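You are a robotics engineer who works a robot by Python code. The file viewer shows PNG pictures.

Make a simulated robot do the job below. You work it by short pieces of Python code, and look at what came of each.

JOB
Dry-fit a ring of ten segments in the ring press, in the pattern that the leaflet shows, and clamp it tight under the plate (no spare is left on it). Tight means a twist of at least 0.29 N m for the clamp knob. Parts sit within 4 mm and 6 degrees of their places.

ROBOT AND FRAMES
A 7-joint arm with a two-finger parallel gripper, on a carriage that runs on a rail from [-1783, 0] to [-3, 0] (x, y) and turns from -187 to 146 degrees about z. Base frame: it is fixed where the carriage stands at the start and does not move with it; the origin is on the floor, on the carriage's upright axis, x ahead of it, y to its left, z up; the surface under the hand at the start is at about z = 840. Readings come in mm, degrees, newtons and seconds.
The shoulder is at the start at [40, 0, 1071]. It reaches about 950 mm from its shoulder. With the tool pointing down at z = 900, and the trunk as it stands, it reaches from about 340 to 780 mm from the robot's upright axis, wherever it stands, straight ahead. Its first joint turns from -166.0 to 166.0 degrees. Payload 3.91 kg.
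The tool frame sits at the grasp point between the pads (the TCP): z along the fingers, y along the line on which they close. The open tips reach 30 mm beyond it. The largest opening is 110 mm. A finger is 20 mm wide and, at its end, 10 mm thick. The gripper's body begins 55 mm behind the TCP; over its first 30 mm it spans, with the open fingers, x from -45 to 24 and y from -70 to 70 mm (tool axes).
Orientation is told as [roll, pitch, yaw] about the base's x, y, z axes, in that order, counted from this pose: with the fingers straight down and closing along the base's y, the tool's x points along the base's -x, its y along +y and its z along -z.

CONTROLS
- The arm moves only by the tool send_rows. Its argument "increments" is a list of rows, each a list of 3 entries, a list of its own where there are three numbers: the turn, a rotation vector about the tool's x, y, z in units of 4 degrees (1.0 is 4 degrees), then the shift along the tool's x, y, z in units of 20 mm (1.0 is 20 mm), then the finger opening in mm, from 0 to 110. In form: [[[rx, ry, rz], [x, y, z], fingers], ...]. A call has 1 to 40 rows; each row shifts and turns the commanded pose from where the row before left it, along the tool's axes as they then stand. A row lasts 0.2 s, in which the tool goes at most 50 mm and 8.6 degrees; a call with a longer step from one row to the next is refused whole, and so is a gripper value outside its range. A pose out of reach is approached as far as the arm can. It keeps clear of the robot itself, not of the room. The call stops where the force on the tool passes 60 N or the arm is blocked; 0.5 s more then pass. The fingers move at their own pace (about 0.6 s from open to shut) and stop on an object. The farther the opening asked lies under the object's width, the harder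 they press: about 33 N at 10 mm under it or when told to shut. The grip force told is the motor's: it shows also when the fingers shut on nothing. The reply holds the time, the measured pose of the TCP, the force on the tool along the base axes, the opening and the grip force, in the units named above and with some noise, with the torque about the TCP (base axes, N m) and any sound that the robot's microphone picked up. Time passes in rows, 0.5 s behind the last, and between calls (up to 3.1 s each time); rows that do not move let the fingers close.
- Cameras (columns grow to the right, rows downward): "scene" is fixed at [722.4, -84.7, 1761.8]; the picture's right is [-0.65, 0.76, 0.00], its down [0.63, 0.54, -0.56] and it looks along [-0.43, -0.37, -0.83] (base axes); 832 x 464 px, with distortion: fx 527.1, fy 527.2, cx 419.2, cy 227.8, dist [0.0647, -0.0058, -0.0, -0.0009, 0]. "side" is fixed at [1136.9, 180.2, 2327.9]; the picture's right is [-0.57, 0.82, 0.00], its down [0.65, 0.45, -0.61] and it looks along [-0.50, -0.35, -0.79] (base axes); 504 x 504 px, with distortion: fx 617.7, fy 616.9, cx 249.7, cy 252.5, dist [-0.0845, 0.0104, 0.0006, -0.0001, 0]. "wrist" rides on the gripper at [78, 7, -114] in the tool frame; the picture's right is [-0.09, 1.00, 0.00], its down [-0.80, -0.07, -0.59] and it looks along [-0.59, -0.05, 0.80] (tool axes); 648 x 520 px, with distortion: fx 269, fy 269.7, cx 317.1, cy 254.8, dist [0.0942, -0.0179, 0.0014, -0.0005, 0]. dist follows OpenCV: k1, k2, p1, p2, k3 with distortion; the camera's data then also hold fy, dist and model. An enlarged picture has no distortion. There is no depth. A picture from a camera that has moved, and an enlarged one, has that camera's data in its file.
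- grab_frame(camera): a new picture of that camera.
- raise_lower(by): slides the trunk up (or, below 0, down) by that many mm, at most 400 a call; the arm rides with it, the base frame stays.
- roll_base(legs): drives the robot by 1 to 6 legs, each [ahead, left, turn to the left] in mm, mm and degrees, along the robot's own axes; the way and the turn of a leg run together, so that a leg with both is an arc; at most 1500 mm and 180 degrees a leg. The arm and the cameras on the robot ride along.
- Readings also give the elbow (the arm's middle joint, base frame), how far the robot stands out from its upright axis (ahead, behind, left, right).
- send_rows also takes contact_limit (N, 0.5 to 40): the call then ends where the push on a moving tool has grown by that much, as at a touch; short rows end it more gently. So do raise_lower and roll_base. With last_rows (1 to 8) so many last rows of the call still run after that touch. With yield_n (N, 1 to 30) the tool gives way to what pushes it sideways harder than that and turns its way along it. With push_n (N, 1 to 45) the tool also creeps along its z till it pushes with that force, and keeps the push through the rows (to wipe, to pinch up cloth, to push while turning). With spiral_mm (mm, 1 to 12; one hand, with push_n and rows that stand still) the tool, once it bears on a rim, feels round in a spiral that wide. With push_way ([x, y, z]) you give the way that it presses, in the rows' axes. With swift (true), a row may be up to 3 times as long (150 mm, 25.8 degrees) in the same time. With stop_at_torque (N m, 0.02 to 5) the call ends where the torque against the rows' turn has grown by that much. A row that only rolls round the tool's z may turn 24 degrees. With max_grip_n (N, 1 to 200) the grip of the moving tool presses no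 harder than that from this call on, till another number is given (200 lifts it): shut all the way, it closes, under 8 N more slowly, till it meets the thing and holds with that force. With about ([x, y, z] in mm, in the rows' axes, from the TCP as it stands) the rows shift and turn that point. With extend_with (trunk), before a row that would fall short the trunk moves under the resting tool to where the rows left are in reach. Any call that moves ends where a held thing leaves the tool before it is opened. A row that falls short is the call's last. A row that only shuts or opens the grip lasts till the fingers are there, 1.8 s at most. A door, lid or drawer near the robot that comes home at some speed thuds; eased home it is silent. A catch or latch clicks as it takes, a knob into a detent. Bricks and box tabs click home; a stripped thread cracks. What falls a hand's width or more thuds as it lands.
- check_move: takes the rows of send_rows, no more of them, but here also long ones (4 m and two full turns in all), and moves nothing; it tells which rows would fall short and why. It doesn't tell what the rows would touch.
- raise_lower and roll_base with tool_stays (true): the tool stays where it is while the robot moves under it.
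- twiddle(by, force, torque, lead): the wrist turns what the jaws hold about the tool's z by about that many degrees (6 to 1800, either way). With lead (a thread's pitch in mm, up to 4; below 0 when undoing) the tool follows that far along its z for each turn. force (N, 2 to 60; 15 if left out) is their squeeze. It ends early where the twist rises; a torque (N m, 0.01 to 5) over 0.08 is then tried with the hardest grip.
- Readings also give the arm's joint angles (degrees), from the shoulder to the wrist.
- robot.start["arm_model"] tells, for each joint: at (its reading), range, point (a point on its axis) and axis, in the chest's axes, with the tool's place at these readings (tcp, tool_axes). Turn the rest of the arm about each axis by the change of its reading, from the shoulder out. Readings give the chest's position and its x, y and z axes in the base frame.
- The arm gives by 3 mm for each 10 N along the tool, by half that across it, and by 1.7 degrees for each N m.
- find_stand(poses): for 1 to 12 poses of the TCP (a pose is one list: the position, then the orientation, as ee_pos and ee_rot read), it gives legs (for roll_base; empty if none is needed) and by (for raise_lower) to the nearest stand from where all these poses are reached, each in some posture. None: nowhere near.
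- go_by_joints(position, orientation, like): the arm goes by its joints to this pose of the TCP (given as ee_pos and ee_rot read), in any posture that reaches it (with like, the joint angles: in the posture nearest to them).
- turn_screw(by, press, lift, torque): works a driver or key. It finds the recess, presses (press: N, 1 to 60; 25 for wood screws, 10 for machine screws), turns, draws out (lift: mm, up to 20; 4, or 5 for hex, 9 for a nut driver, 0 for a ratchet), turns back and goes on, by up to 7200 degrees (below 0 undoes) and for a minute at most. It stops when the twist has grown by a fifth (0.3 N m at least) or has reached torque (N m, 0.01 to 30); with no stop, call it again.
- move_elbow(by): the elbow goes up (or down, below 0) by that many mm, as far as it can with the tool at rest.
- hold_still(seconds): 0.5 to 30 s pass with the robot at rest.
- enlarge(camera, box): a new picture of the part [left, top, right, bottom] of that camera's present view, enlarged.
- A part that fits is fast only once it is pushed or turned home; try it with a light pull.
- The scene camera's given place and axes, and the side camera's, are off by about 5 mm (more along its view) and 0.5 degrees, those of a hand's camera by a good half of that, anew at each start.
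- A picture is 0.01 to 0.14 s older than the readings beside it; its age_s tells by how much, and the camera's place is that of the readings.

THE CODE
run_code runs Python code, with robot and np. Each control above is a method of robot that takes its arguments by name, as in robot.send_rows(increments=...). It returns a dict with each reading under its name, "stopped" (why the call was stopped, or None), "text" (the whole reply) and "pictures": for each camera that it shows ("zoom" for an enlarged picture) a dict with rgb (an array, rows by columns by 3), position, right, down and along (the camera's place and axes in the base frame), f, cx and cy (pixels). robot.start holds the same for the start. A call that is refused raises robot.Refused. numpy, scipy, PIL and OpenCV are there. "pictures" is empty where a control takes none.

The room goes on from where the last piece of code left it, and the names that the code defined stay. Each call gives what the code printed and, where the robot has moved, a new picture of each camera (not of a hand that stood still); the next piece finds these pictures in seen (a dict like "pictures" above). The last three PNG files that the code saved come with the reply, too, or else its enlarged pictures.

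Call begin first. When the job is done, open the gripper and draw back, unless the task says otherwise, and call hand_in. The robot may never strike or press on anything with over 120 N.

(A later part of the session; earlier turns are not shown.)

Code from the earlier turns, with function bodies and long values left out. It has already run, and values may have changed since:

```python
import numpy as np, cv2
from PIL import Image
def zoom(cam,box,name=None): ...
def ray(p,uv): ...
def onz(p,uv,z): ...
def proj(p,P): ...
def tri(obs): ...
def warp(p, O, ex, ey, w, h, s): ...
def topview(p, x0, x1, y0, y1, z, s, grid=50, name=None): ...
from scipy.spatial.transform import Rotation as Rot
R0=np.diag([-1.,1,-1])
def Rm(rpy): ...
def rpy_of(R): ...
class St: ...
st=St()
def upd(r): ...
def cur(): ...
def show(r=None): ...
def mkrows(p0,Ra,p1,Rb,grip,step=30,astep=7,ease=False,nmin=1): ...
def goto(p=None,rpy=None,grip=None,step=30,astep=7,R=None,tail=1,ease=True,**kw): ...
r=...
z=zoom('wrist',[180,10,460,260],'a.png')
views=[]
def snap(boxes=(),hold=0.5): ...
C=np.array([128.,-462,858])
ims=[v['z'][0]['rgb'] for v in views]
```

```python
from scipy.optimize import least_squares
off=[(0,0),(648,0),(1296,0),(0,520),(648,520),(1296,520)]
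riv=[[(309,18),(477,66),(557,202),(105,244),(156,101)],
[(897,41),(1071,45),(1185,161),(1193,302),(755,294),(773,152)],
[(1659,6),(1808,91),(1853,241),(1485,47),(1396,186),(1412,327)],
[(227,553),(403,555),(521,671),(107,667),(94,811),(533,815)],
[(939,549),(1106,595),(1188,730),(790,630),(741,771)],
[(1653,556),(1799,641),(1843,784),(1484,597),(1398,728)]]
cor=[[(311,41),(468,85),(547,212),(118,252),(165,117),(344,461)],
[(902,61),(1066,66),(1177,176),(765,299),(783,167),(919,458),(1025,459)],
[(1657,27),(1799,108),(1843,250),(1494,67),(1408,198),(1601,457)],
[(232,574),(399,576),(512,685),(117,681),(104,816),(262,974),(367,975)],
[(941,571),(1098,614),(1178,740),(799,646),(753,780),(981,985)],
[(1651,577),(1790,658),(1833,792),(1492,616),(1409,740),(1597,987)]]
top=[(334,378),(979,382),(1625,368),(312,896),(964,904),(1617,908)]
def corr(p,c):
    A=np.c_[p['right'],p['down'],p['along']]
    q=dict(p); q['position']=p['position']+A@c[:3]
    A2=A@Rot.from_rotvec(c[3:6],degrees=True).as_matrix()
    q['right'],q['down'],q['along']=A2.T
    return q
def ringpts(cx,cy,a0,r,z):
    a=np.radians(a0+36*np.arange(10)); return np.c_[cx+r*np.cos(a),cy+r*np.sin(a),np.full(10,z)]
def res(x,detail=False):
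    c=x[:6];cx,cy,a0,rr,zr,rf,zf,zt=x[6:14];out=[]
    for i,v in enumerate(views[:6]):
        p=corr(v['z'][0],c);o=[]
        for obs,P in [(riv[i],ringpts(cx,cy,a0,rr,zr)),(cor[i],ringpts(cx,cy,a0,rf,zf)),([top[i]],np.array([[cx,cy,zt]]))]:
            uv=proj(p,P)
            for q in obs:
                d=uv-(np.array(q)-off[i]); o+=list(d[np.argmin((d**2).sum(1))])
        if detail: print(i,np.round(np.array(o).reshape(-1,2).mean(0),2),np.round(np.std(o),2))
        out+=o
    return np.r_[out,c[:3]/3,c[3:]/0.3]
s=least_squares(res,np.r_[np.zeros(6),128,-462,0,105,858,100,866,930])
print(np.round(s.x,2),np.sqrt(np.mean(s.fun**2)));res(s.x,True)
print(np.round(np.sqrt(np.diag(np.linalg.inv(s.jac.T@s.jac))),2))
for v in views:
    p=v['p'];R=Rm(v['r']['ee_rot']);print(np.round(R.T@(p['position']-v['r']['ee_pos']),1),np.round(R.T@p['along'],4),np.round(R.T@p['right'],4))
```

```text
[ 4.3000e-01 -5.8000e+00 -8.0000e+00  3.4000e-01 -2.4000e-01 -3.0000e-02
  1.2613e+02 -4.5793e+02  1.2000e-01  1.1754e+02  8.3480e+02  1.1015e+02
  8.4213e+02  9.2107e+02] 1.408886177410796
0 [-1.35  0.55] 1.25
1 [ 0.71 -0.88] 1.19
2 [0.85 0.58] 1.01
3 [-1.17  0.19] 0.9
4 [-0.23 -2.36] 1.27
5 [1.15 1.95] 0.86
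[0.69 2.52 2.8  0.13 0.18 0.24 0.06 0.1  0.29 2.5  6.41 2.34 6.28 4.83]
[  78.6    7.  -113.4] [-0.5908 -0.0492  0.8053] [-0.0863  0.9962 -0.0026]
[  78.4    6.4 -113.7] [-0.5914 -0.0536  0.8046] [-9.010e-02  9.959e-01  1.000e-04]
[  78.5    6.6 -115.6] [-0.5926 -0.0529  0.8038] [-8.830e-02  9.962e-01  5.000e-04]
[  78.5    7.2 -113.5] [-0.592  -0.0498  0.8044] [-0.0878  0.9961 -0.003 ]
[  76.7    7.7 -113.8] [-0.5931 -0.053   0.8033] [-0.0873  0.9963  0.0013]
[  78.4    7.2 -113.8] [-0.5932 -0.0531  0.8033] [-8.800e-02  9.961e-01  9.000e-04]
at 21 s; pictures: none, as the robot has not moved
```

```python
goto(C+[0,20,190],[0,0,-100],astep=8);show()
r=upd(robot.move_elbow(by=250));show();print(r['elbow'])
def boxaround(p,P,m):
    uv=proj(p,P);lo=uv.min(0)-m;hi=uv.max(0)+m
    return [max(0,lo[0]),max(0,lo[1]),min(647,hi[0]),min(519,hi[1])]
def snapat(Plist,m=6,hold=0.5):
    v=snap(hold=hold)
    v['z']=[zoom('wrist',boxaround(v['p'],P,m)) for P in Plist]
    return v
ringP=ringpts(126,-458,0,115,858)
for pos,yaw in [([126,-420,1150],-90),([30,-430,1050],-20),([200,-400,1060],-130),([126,-400,975],-90)]:
    goto(pos,[0,0,yaw],astep=8)
    v=snapat([ringP]);views.append(v);show()
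ims=[v['z'][0]['rgb'] for v in views[6:]]
Image.fromarray(np.vstack([np.hstack(ims[:2]),np.hstack(ims[2:])])).save('a.png')
zoom('scene',[420,150,510,230],'b.png');
```

```text
t 25.4 pos [128.3, -441.2, 1048.2] rot [-0.1, 0.0, -99.9] F [-0.3, -0.7, 0.0] T [0.0, -0.03, 0.03] open 109.8 gf 0.1 J [25.1, 29.6, -68.5, 110.3, 31.2, 61.9, -6.8] stop None
t 27.3 pos [128.5, -441.3, 1048.3] rot [-0.1, 0.0, -99.9] F [-0.4, 0.0, -0.9] T [-0.01, 0.02, 0.02] open 109.8 gf 0.0 J [66.5, 15.1, -14.0, 110.3, 4.2, 55.2, 17.5] stop None
[86.4, -128.3, 1432.2]
t 29.6 pos [126.4, -420.3, 1150.4] rot [-0.1, 0.3, -90.1] F [-0.2, -0.1, 0.7] T [-0.01, -0.03, -0.03] open 109.8 gf 0.1 J [65.4, 6.5, -14.0, 103.9, 1.5, 70.0, 10.3] stop None
t 32.6 pos [29.3, -431.4, 1049.0] rot [0.1, 0.2, -20.2] F [-0.7, -0.3, 0.1] T [-0.01, -0.01, 0.0] open 109.8 gf 0.1 J [79.1, 12.7, -13.9, 113.6, 3.6, 54.3, -74.6] stop None
t 36.6 pos [202.7, -398.3, 1060.8] rot [0.2, -0.3, -129.5] F [-0.9, 0.0, -0.4] T [0.02, 0.02, -0.01] open 109.8 gf 0.1 J [52.7, 11.5, -17.1, 113.3, 3.9, 55.5, 57.9] stop None
t 38.8 pos [123.1, -400.3, 974.6] rot [0.3, -0.1, -90.6] F [-0.6, 0.3, 0.2] T [0.01, 0.0, 0.02] open 109.8 gf 0.2 J [66.1, 16.8, -13.9, 122.5, 6.6, 41.3, 6.2] stop None
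at 39 s; pictures: scene, wrist, side, a.png, b.png
```

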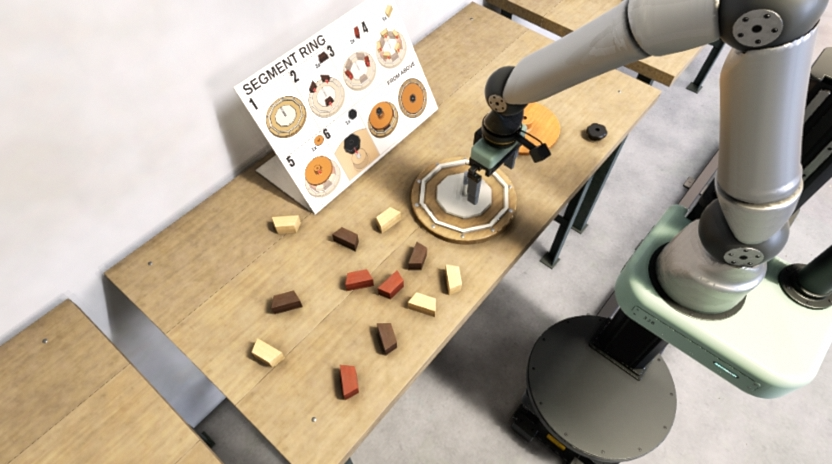

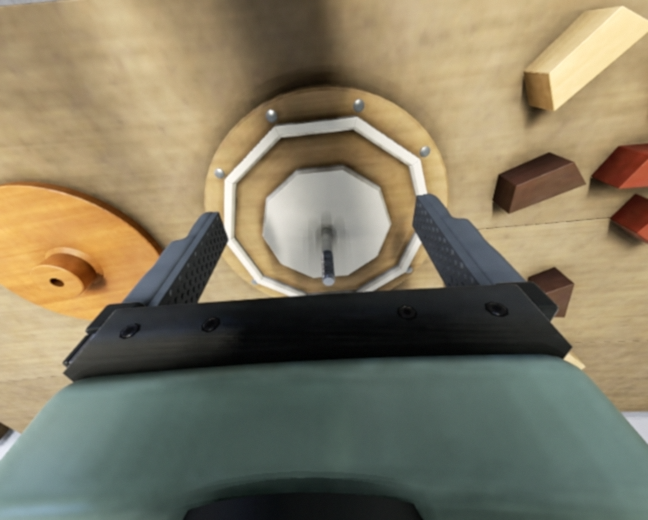

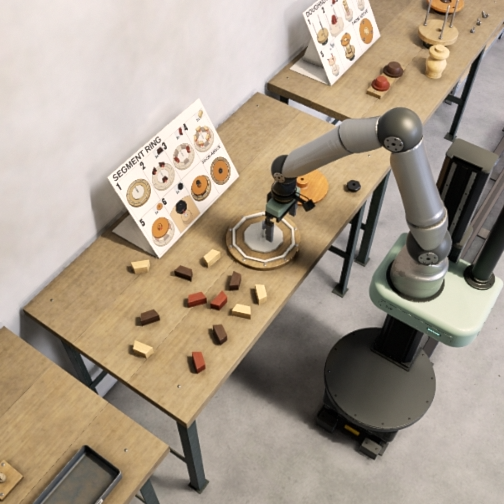

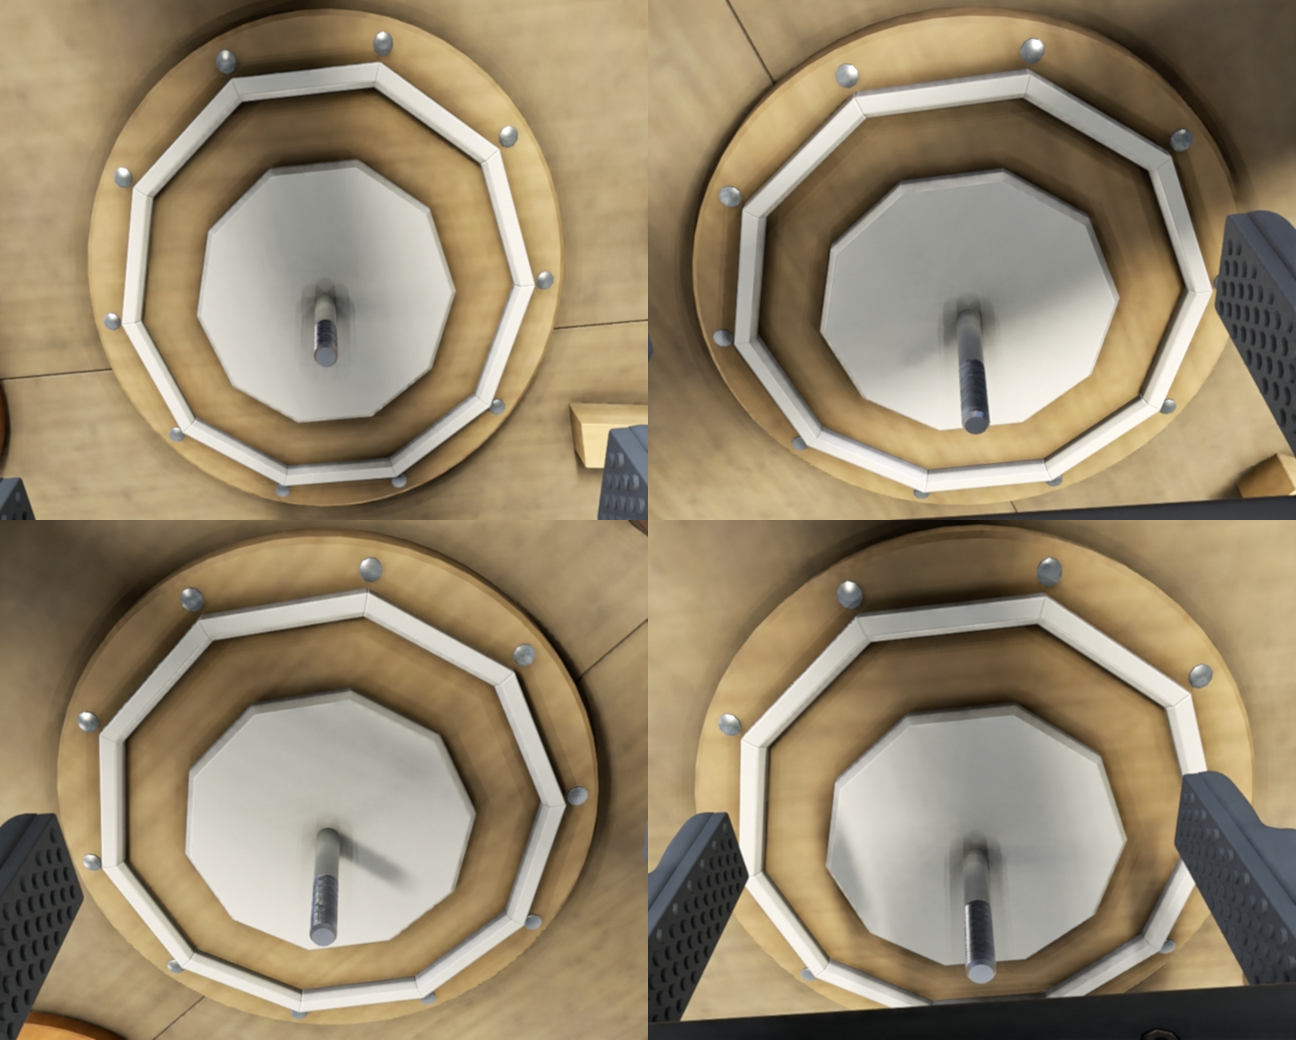

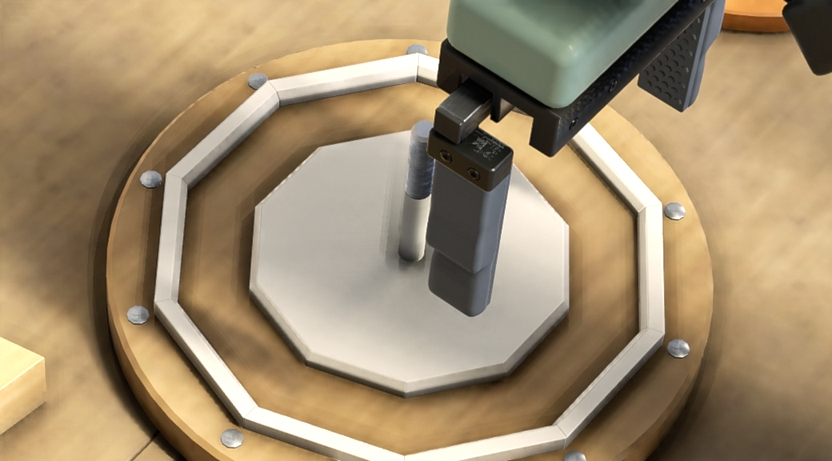

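```python
off+= [(0,0),(648,0),(0,520),(648,520)]
riv+=[[(226,61),(383,43),(508,135),(545,280),(123,176),(112,321)],
[(847,75),(1032,50),(1181,140),(730,197),(723,338)],
[(192,599),(371,569),(524,654),(577,796),(88,721),(92,862)],
[(849,594),(1049,571),(1200,675),(730,724)]]
cor+=[[(231,79),(380,63),(498,151),(534,286),(133,190),(123,323),(286,486),(395,479)],
[(855,96),(1029,73),(1171,157),(1211,292),(742,212),(735,342),(927,491),(1050,479)],
[(200,618),(368,592),(514,672),(565,805),(100,735),(102,865),(301,1012),(425,995)],
[(856,618),(1045,597),(1190,696),(741,741)]]
top+=[(325,355),(976,421),(322,934),(981,971)]
def res(x,detail=False):
    c=x[:6];cx,cy,a0,rr,zr,rf,zf,zt=x[6:14];out=[]
    for i,v in enumerate(views[:10]):
        p=corr(v['z'][0],c);o=[]
        p['position']=p['position']+x[14+3*i:17+3*i]
        for obs,P in [(riv[i],ringpts(cx,cy,a0,rr,zr)),(cor[i],ringpts(cx,cy,a0,rf,zf)),([top[i]],np.array([[cx,cy,zt]]))]:
            uv=proj(p,P)
            for q in obs:
                d=uv-(np.array(q)-off[i]); o+=list(d[np.argmin((d**2).sum(1))])
        if detail: print(i,np.round(x[14+3*i:17+3*i],2),np.round(np.std(o),2))
        out+=o
    return np.r_[out,c[:3]/2,c[3:]/0.3,x[14:]/0.5]
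s=least_squares(res,np.r_[np.zeros(6),128,-462,0,105,858,100,866,930,np.zeros(30)])
np.set_printoptions(suppress=True,linewidth=200)
print(np.round(s.x[:14],2),np.sqrt(np.mean(s.fun**2)));res(s.x,True)
print(np.round(np.sqrt(np.diag(np.linalg.inv(s.jac.T@s.jac)))[:14],2))
for v in views:
    p=v['p'];R=Rm(v['r']['ee_rot']);print(np.round(R.T@(p['position']-v['r']['ee_pos']),1),np.round(R.T@p['along'],4),np.round(R.T@p['right'],4))
```

```text
[   0.72    1.48    0.91    0.03   -0.3    -0.06  126.41 -458.61    0.13  104.56  862.65   98.1   869.13  938.54] 0.8547891941118241
0 [ 0.23 -0.6   0.33] 0.84
1 [-0.52 -0.15 -0.77] 0.81
2 [ 0.82 -0.15 -0.35] 1.0
3 [-0.31 -0.05  0.16] 0.57
4 [ 0.97 -0.39 -0.07] 0.57
5 [-0.57  0.21  0.24] 0.63
6 [-0.33 -0.19 -0.29] 0.95
7 [0.66 0.23 0.76] 1.11
8 [-0.52  0.27  0.54] 0.96
9 [-0.42  0.82 -0.54] 0.69
[0.53 1.28 1.64 0.08 0.13 0.18 0.17 0.17 0.22 0.36 2.2  0.33 2.19 2.11]
[  78.6    7.  -113.4] [-0.5908 -0.0492  0.8053] [-0.0863  0.9962 -0.0026]
[  78.4    6.4 -113.7] [-0.5914 -0.0536  0.8046] [-0.0901  0.9959  0.0001]
[  78.5    6.6 -115.6] [-0.5926 -0.0529  0.8038] [-0.0883  0.9962  0.0005]
[  78.5    7.2 -113.5] [-0.592  -0.0498  0.8044] [-0.0878  0.9961 -0.003 ]
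[  76.7    7.7 -113.8] [-0.5931 -0.053   0.8033] [-0.0873  0.9963  0.0013]
[  78.4    7.2 -113.8] [-0.5932 -0.0531  0.8033] [-0.088   0.9961  0.0009]
[  77.9    7.4 -113.9] [-0.5951 -0.0523  0.8019] [-0.0874  0.9962  0.    ]
[  79.     6.  -112.7] [-0.5932 -0.0513  0.8034] [-0.0858  0.9963  0.0004]
[  76.4    6.2 -112.8] [-0.593  -0.0519  0.8034] [-0.0885  0.9961 -0.001 ]
[  77.1    7.5 -114.5] [-0.5912 -0.0492  0.805 ] [-0.0867  0.9963 -0.0027]
at 39 s; pictures: none, as the robot has not moved
```

```python
Ts=[];As=[]
for v in views:
    p=v['p'];R=Rm(v['r']['ee_rot']);Ts.append(R.T@(p['position']-v['r']['ee_pos']));As.append(R.T@np.c_[p['right'],p['down'],p['along']])
T0=np.mean(Ts,0);A0=Rot.from_matrix(np.array(As)).mean().as_matrix();print(T0,A0.T)
def fromee(p,r):
    R=Rm(r['ee_rot']);q=dict(p);q['position']=np.array(r['ee_pos'])+R@T0
    q['right'],q['down'],q['along']=(R@A0).T
    return q
def mkres(mode,wv):
  def res(x,detail=False):
    c=x[:6];cx,cy,a0,rr,zr,rf,zf,zt=x[6:14];out=[]
    for i,v in enumerate(views[:10]):
        p=corr(fromee(v['z'][0],v['r']) if mode else v['z'][0],c);o=[]
        p['position']=p['position']+x[14+3*i:17+3*i]
        for obs,P in [(riv[i],ringpts(cx,cy,a0,rr,zr)),(cor[i],ringpts(cx,cy,a0,rf,zf)),([top[i]],np.array([[cx,cy,zt]]))]:
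            uv=proj(p,P)
            for q in obs:
                d=uv-(np.array(q)-off[i]); o+=list(d[np.argmin((d**2).sum(1))])
        if detail: print(i,np.round(x[14+3*i:17+3*i],2),np.round(np.std(o),2))
        out+=o
    return np.r_[out,c[:3]/2,c[3:]/0.3,x[14:]/wv]
  return res
for mode in [0,1]:
  for wv in [0.01,0.5]:
    f=mkres(mode,wv);s=least_squares(f,np.r_[np.zeros(6),128,-462,0,105,858,100,866,930,np.zeros(30)])
    print(mode,wv,np.round(s.x[:14],2),np.sqrt(np.mean(s.fun**2)))
f(s.x,True);
```

```text
[  77.96163299    6.91497629 -113.78079188] [[-0.08761123  0.99615456 -0.00059844]
 [-0.80074602 -0.07078249 -0.59480724]
 [-0.59256231 -0.0516326   0.80386814]]
0 0.01 [   1.28    1.99   -1.98   -0.19   -0.43   -0.    126.36 -458.68    0.01  104.84  864.89   98.39  871.37  940.75] 1.5237903507772919
0 0.5 [   0.72    1.48    0.91    0.03   -0.3    -0.06  126.41 -458.61    0.13  104.56  862.65   98.1   869.13  938.54] 0.8547891941118241
1 0.01 [   1.95   -0.44   -1.41   -0.47   -0.56    0.07  126.76 -458.32   -0.07  105.    862.95   98.59  869.8   938.62] 1.605481834953167
1 0.5 [   1.01    0.83    0.43   -0.02   -0.35   -0.02  126.77 -458.21    0.07  105.    861.53   98.53  868.11  937.72] 0.8673851559378747
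0 [-0.45  0.26 -0.07] 0.84
1 [ 0.29 -0.76 -0.97] 0.88
2 [0.35 0.09 0.81] 1.01
3 [ 0.93  0.41 -0.19] 0.59
4 [-0.19 -0.16  0.01] 0.6
5 [0.05 0.61 0.21] 0.62
6 [ 0.03 -1.11  0.26] 0.93
7 [-0.38  0.05  0.07] 1.03
8 [-1.51 -0.02  0.15] 0.94
9 [ 0.89  0.63 -0.27] 0.68
at 39 s; pictures: none, as the robot has not moved
```

```python
CC=np.array([0.87,1.15,0.67,0,-0.33,-0.04])
def cam(v,i=None):
    p=v['p'] if i is None else v['z'][i]
    q=fromee(p,v['r']); m=dict(p)
    m['position']=(p['position']+q['position'])/2
    A=Rot.from_matrix(np.array([np.c_[a['right'],a['down'],a['along']] for a in (p,q)])).mean().as_matrix()
    m['right'],m['down'],m['along']=A.T
    return corr(m,CC)
def touch(dz,lim=3,step=3,**kw):
    p0,R=cur(); r=goto(p0+[0,0,-dz],step=step,ease=False,tail=0,contact_limit=lim,**kw); return r
goto([215,-330,960],[0,0,-90],grip=0)
goto([215,-330,890],[0,0,-90]);show()
vclosed=snap([[270,160,380,290]]);Image.fromarray(vclosed['z'][0]['rgb']).save('a.png')
touch(35,3,1.5);show()
r=upd(robot.hold_still(seconds=1));show()
vt=snap([[270,160,380,290]]);Image.fromarray(vt['z'][0]['rgb']).save('b.png')
goto([215,-330,960],[0,0,-90]);
```

```text
t 41.6 pos [216.3, -328.8, 889.9] rot [0.1, 0.2, -90.0] F [-0.3, 0.3, 0.3] T [0.01, 0.05, -0.03] open 0.1 gf 23.3 J [55.9, 23.7, -7.0, 131.3, 7.2, 25.4, 21.1] stop None
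STOPPED stopped in row 16: the force on the tool changed by as much as was asked; the commanded pose now lies on the row's line, as far along as the tool got
t 45.8 pos [214.7, -329.5, 870.6] rot [0.1, 0.2, -90.0] F [0.5, 0.3, 0.2] T [-0.02, 0.0, 0.0] open 0.1 gf 23.1 J [56.6, 26.6, -6.3, 131.5, 8.2, 22.3, 20.3] stop stopped in row 16: the force on the tool changed by as much as was asked; the commanded pose now lies on the row's line, as far along as the tool got
t 46.8 pos [214.7, -329.6, 870.6] rot [0.1, 0.2, -90.0] F [0.1, 0.6, 0.3] T [0.0, -0.01, -0.01] open 0.1 gf 23.3 J [56.6, 26.6, -6.3, 131.5, 8.2, 22.3, 20.3] stop None
at 49 s; pictures: scene, wrist, side, a.png, b.png
```

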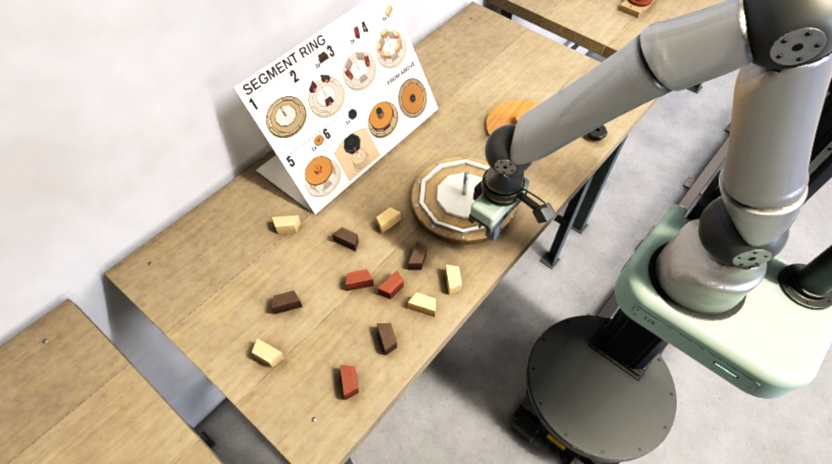

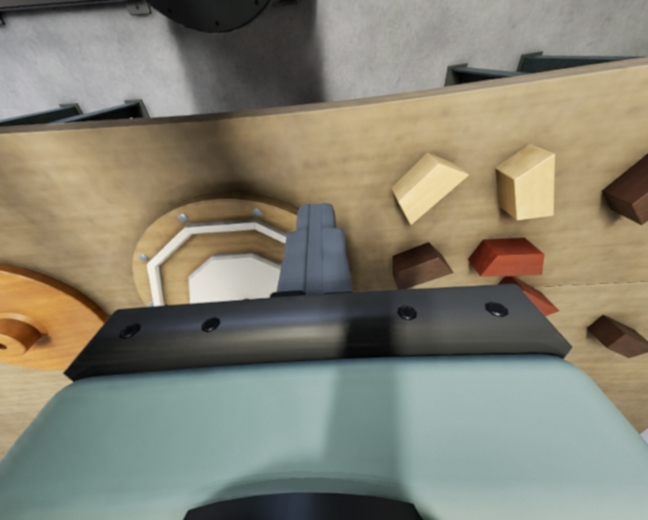

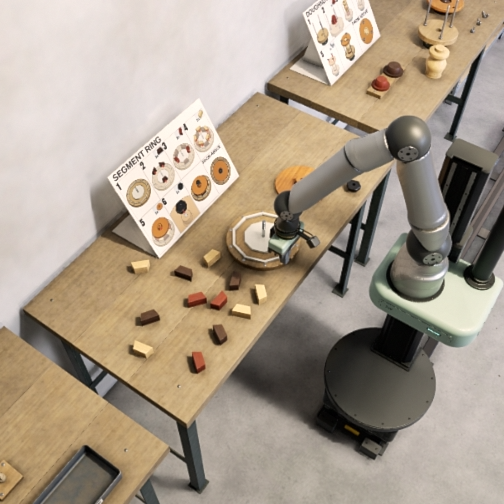

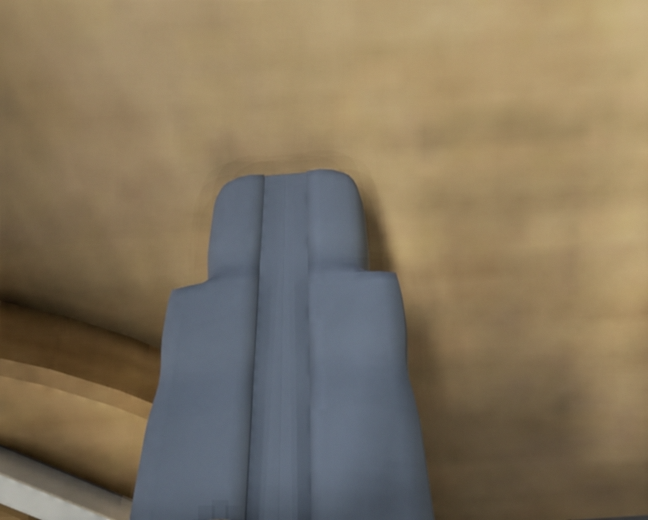

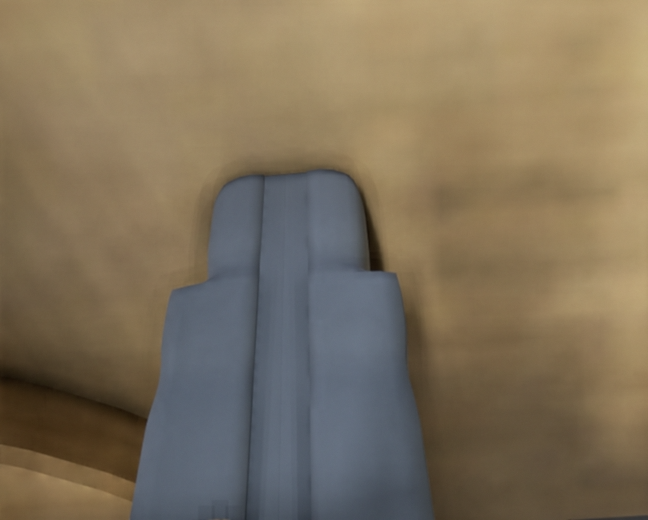

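```python
PC=np.array([126.5,-458.5])
goto([215,-330,985],[0,0,-90])
goto([126.5,-415,985],[0,0,-90])
goto([126.5,-415,910],[0,0,-90]);show()
touch(25,3,1.0);show()
r=upd(robot.hold_still(seconds=1));show()
vt2=snap([[220,100,430,290]]);Image.fromarray(vt2['z'][0]['rgb']).save('a.png')
goto([126.5,-415,915],[0,0,-90]);
goto([126.5,-385.5,915],[0,0,-90]);show()
v=snap([[220,100,430,290]]);Image.fromarray(v['z'][0]['rgb']).save('b.png')
im=topview(cam(v),60,190,-480,-340,866,6,grid=10,name='c.png')
```

```text
t 52.6 pos [125.7, -415.1, 907.8] rot [0.0, 0.0, -90.1] F [0.1, 0.0, 0.4] T [-0.01, -0.03, -0.03] open 0.1 gf 22.9 J [67.0, 26.3, -13.1, 122.0, 10.6, 32.7, 2.3] stop None
STOPPED stopped in row 17: the force on the tool changed by as much as was asked; the commanded pose now lies on the row's line, as far along as the tool got
t 56.4 pos [127.5, -415.3, 895.6] rot [0.0, 0.0, -90.1] F [0.6, -0.6, 0.2] T [0.04, 0.0, -0.01] open 0.1 gf 23.1 J [67.5, 28.0, -12.5, 122.0, 11.4, 31.0, 1.7] stop stopped in row 17: the force on the tool changed by as much as was asked; the commanded pose now lies on the row's line, as far along as the tool got
t 57.4 pos [127.5, -415.3, 895.6] rot [0.0, 0.0, -90.1] F [0.0, 0.1, -0.4] T [0.0, -0.01, -0.02] open 0.1 gf 23.6 J [67.5, 28.0, -12.5, 122.0, 11.4, 31.0, 1.7] stop None
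t 59.2 pos [125.5, -385.3, 915.5] rot [0.0, -0.1, -90.1] F [-0.5, -0.1, 0.0] T [0.03, 0.01, 0.01] open 0.1 gf 23.1 J [65.3, 22.6, -13.8, 127.1, 10.2, 31.2, 3.3] stop None
at 60 s; pictures: scene, wrist, side, a.png, b.png, c.png
```

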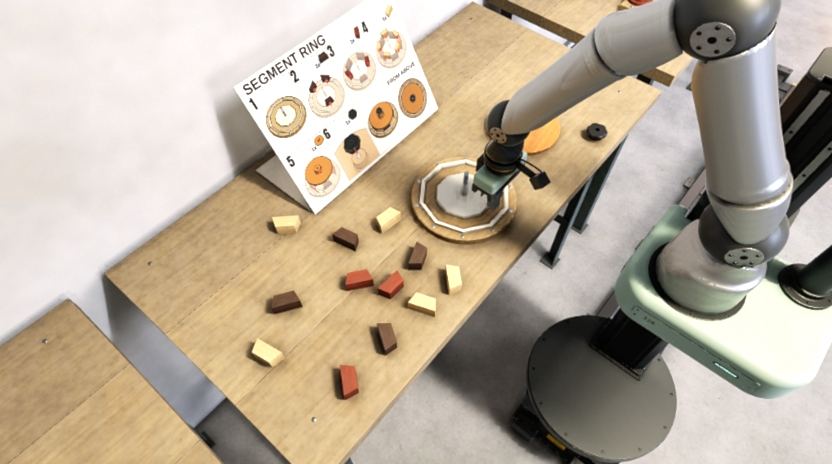

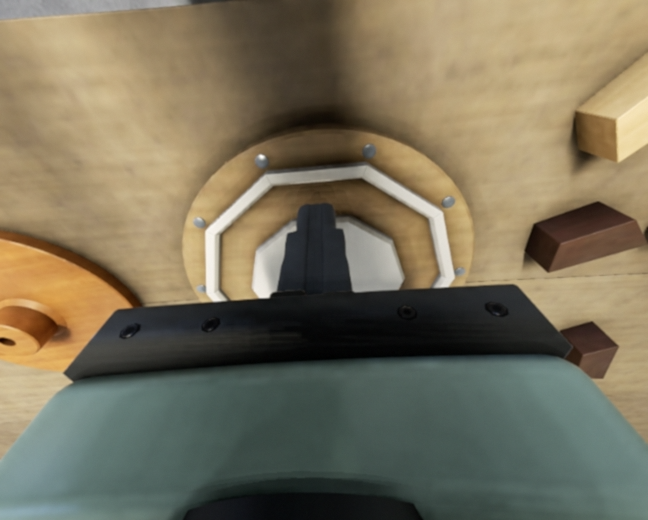

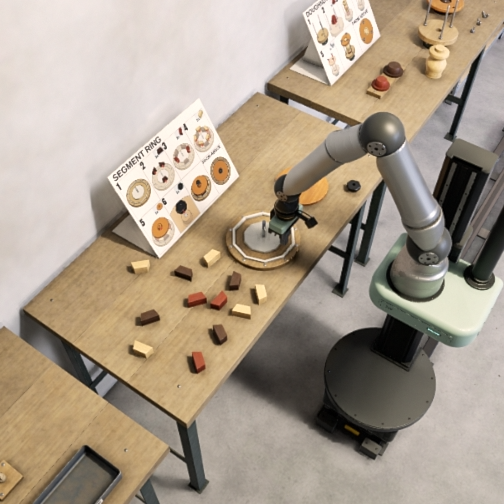

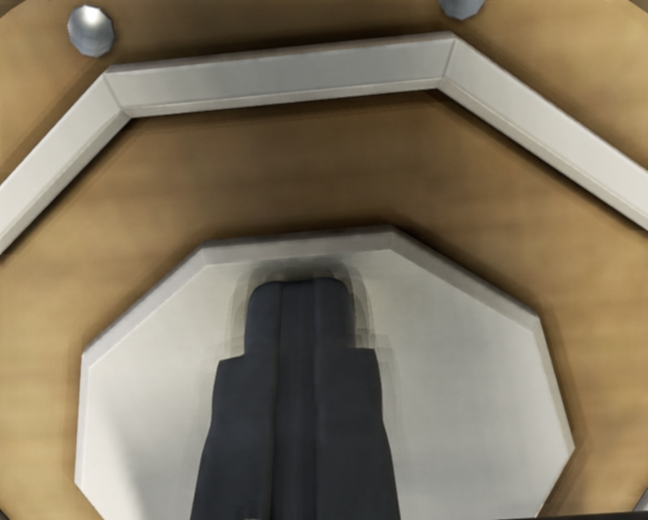

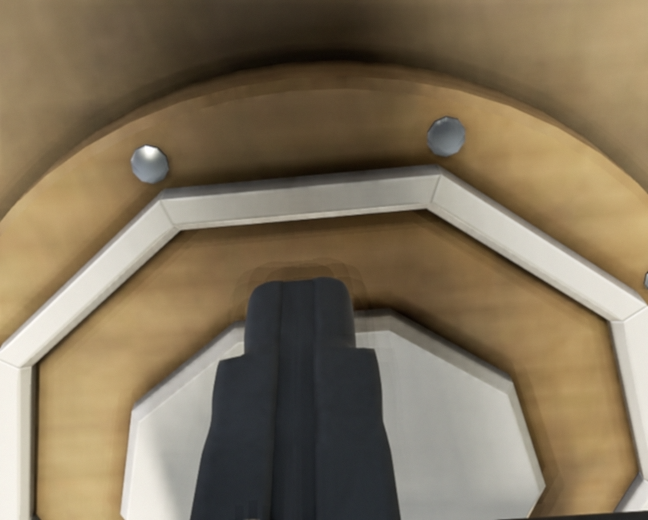

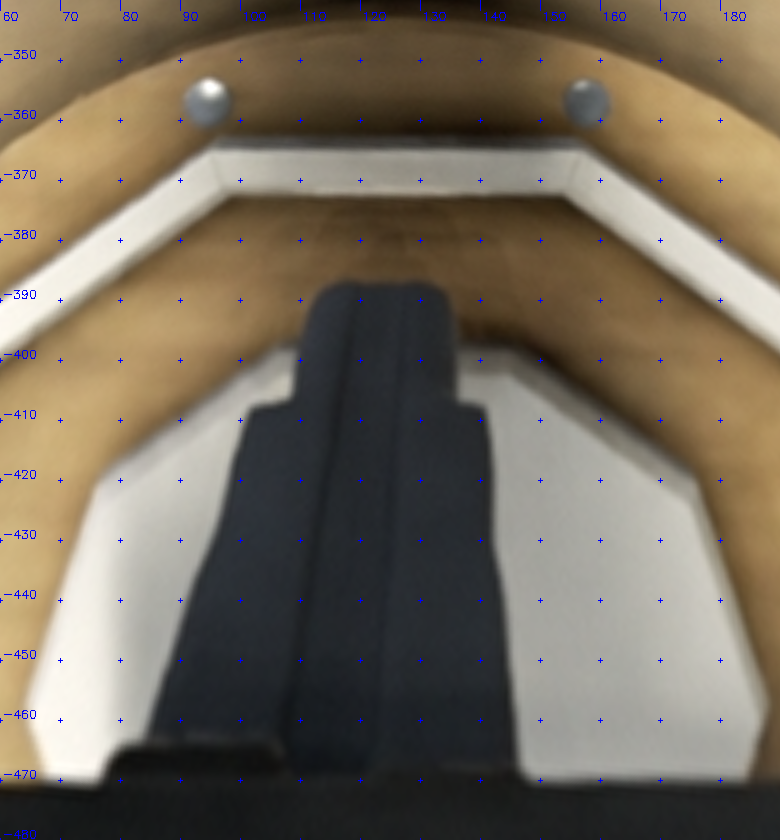

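```python
# keep track of the commanded pose, so reading noise does not add up
st.cp,st.cR=cur()
st.log=[]
def goto(p=None,rpy=None,grip=None,step=30,astep=7,R=None,tail=1,ease=True,**kw):
    p0,Ra=st.cp,st.cR
    p1=p0 if p is None else np.array(p,float)
    Rb=R if R is not None else (Ra if rpy is None else Rm(rpy))
    if grip is not None: st.grip=grip
    rows=mkrows(p0,Ra,p1,Rb,st.grip,step,astep,ease)
    rows+= [[[0,0,0],[0,0,0],float(st.grip)]]*tail
    assert len(rows)<=40,len(rows)
    r=upd(robot.send_rows(increments=rows,**kw))
    pm,Rme=cur()
    if r['stopped']:
        print('STOPPED',r['stopped'][:90])
        d=p1-p0;L=np.linalg.norm(d)
        if 'changed by as much' in r['stopped'] and L>0 and np.allclose(Ra,Rb):
            st.cp=p0+d/L*((pm-p0)@d/L)
        else: st.cp,st.cR=pm,Rme
    else:
        st.cp,st.cR=p1,Rb
        st.log.append(np.r_[pm-p1,Rot.from_matrix(Rme@Rb.T).as_rotvec(degrees=True)])
        if np.linalg.norm(pm-p1)>4: print('OFF by',np.round(pm-p1,1))
    return r
def touch(dz,lim=3,step=3,**kw):
    return goto(st.cp+[0,0,-dz],step=step,ease=False,tail=0,contact_limit=lim,**kw)
goto([126,-385,1000],[0,0,-90])
sv=[]
for pos,yaw in [([340,-440,1020],-90),([400,-440,1020],0),([370,-560,1020],-50)]:
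    goto(pos,[0,0,yaw],grip=110);v=snap([[130,0,520,300]]);sv.append(v);show()
print(np.round(st.log,2))
topview(cam(sv[0],0),230,520,-640,-300,860.5,3.5,name='a.png')
topview(cam(sv[1],0),330,680,-640,-300,860.5,3.2,name='b.png')
topview(cam(sv[2],0),230,600,-780,-450,860.5,3.2,name='c.png');
```

```text
t 63.8 pos [340.3, -438.3, 1020.3] rot [0.1, 0.4, -89.6] F [-1.0, -0.4, 0.8] T [-0.01, -0.03, 0.0] open 110.1 gf 0.1 J [48.2, 28.1, -10.1, 95.3, 5.9, 57.3, 29.3] stop None
t 67.5 pos [399.2, -439.5, 1020.0] rot [0.5, 0.1, 0.4] F [-0.4, 0.0, 0.2] T [0.0, -0.01, 0.04] open 110.1 gf 0.0 J [56.9, 33.1, 8.9, 86.9, -5.3, 60.8, -47.2] stop None
t 70.4 pos [371.0, -558.0, 1019.2] rot [0.2, 0.3, -49.5] F [-0.1, -0.1, 0.0] T [-0.01, -0.03, 0.0] open 110.1 gf 0.0 J [57.7, 45.7, -3.4, 64.0, 2.8, 70.7, -11.4] stop None
[[-0.2  -0.3  -0.1   0.1   0.3   0.3 ]
 [ 0.2   1.4   0.3   0.4   0.    0.4 ]
 [-0.6   0.5  -0.1   0.5   0.1   0.4 ]
 [ 0.9   1.8  -0.7   0.36  0.04  0.4 ]]
at 70 s; pictures: scene, wrist, side, a.png, b.png, c.png
```

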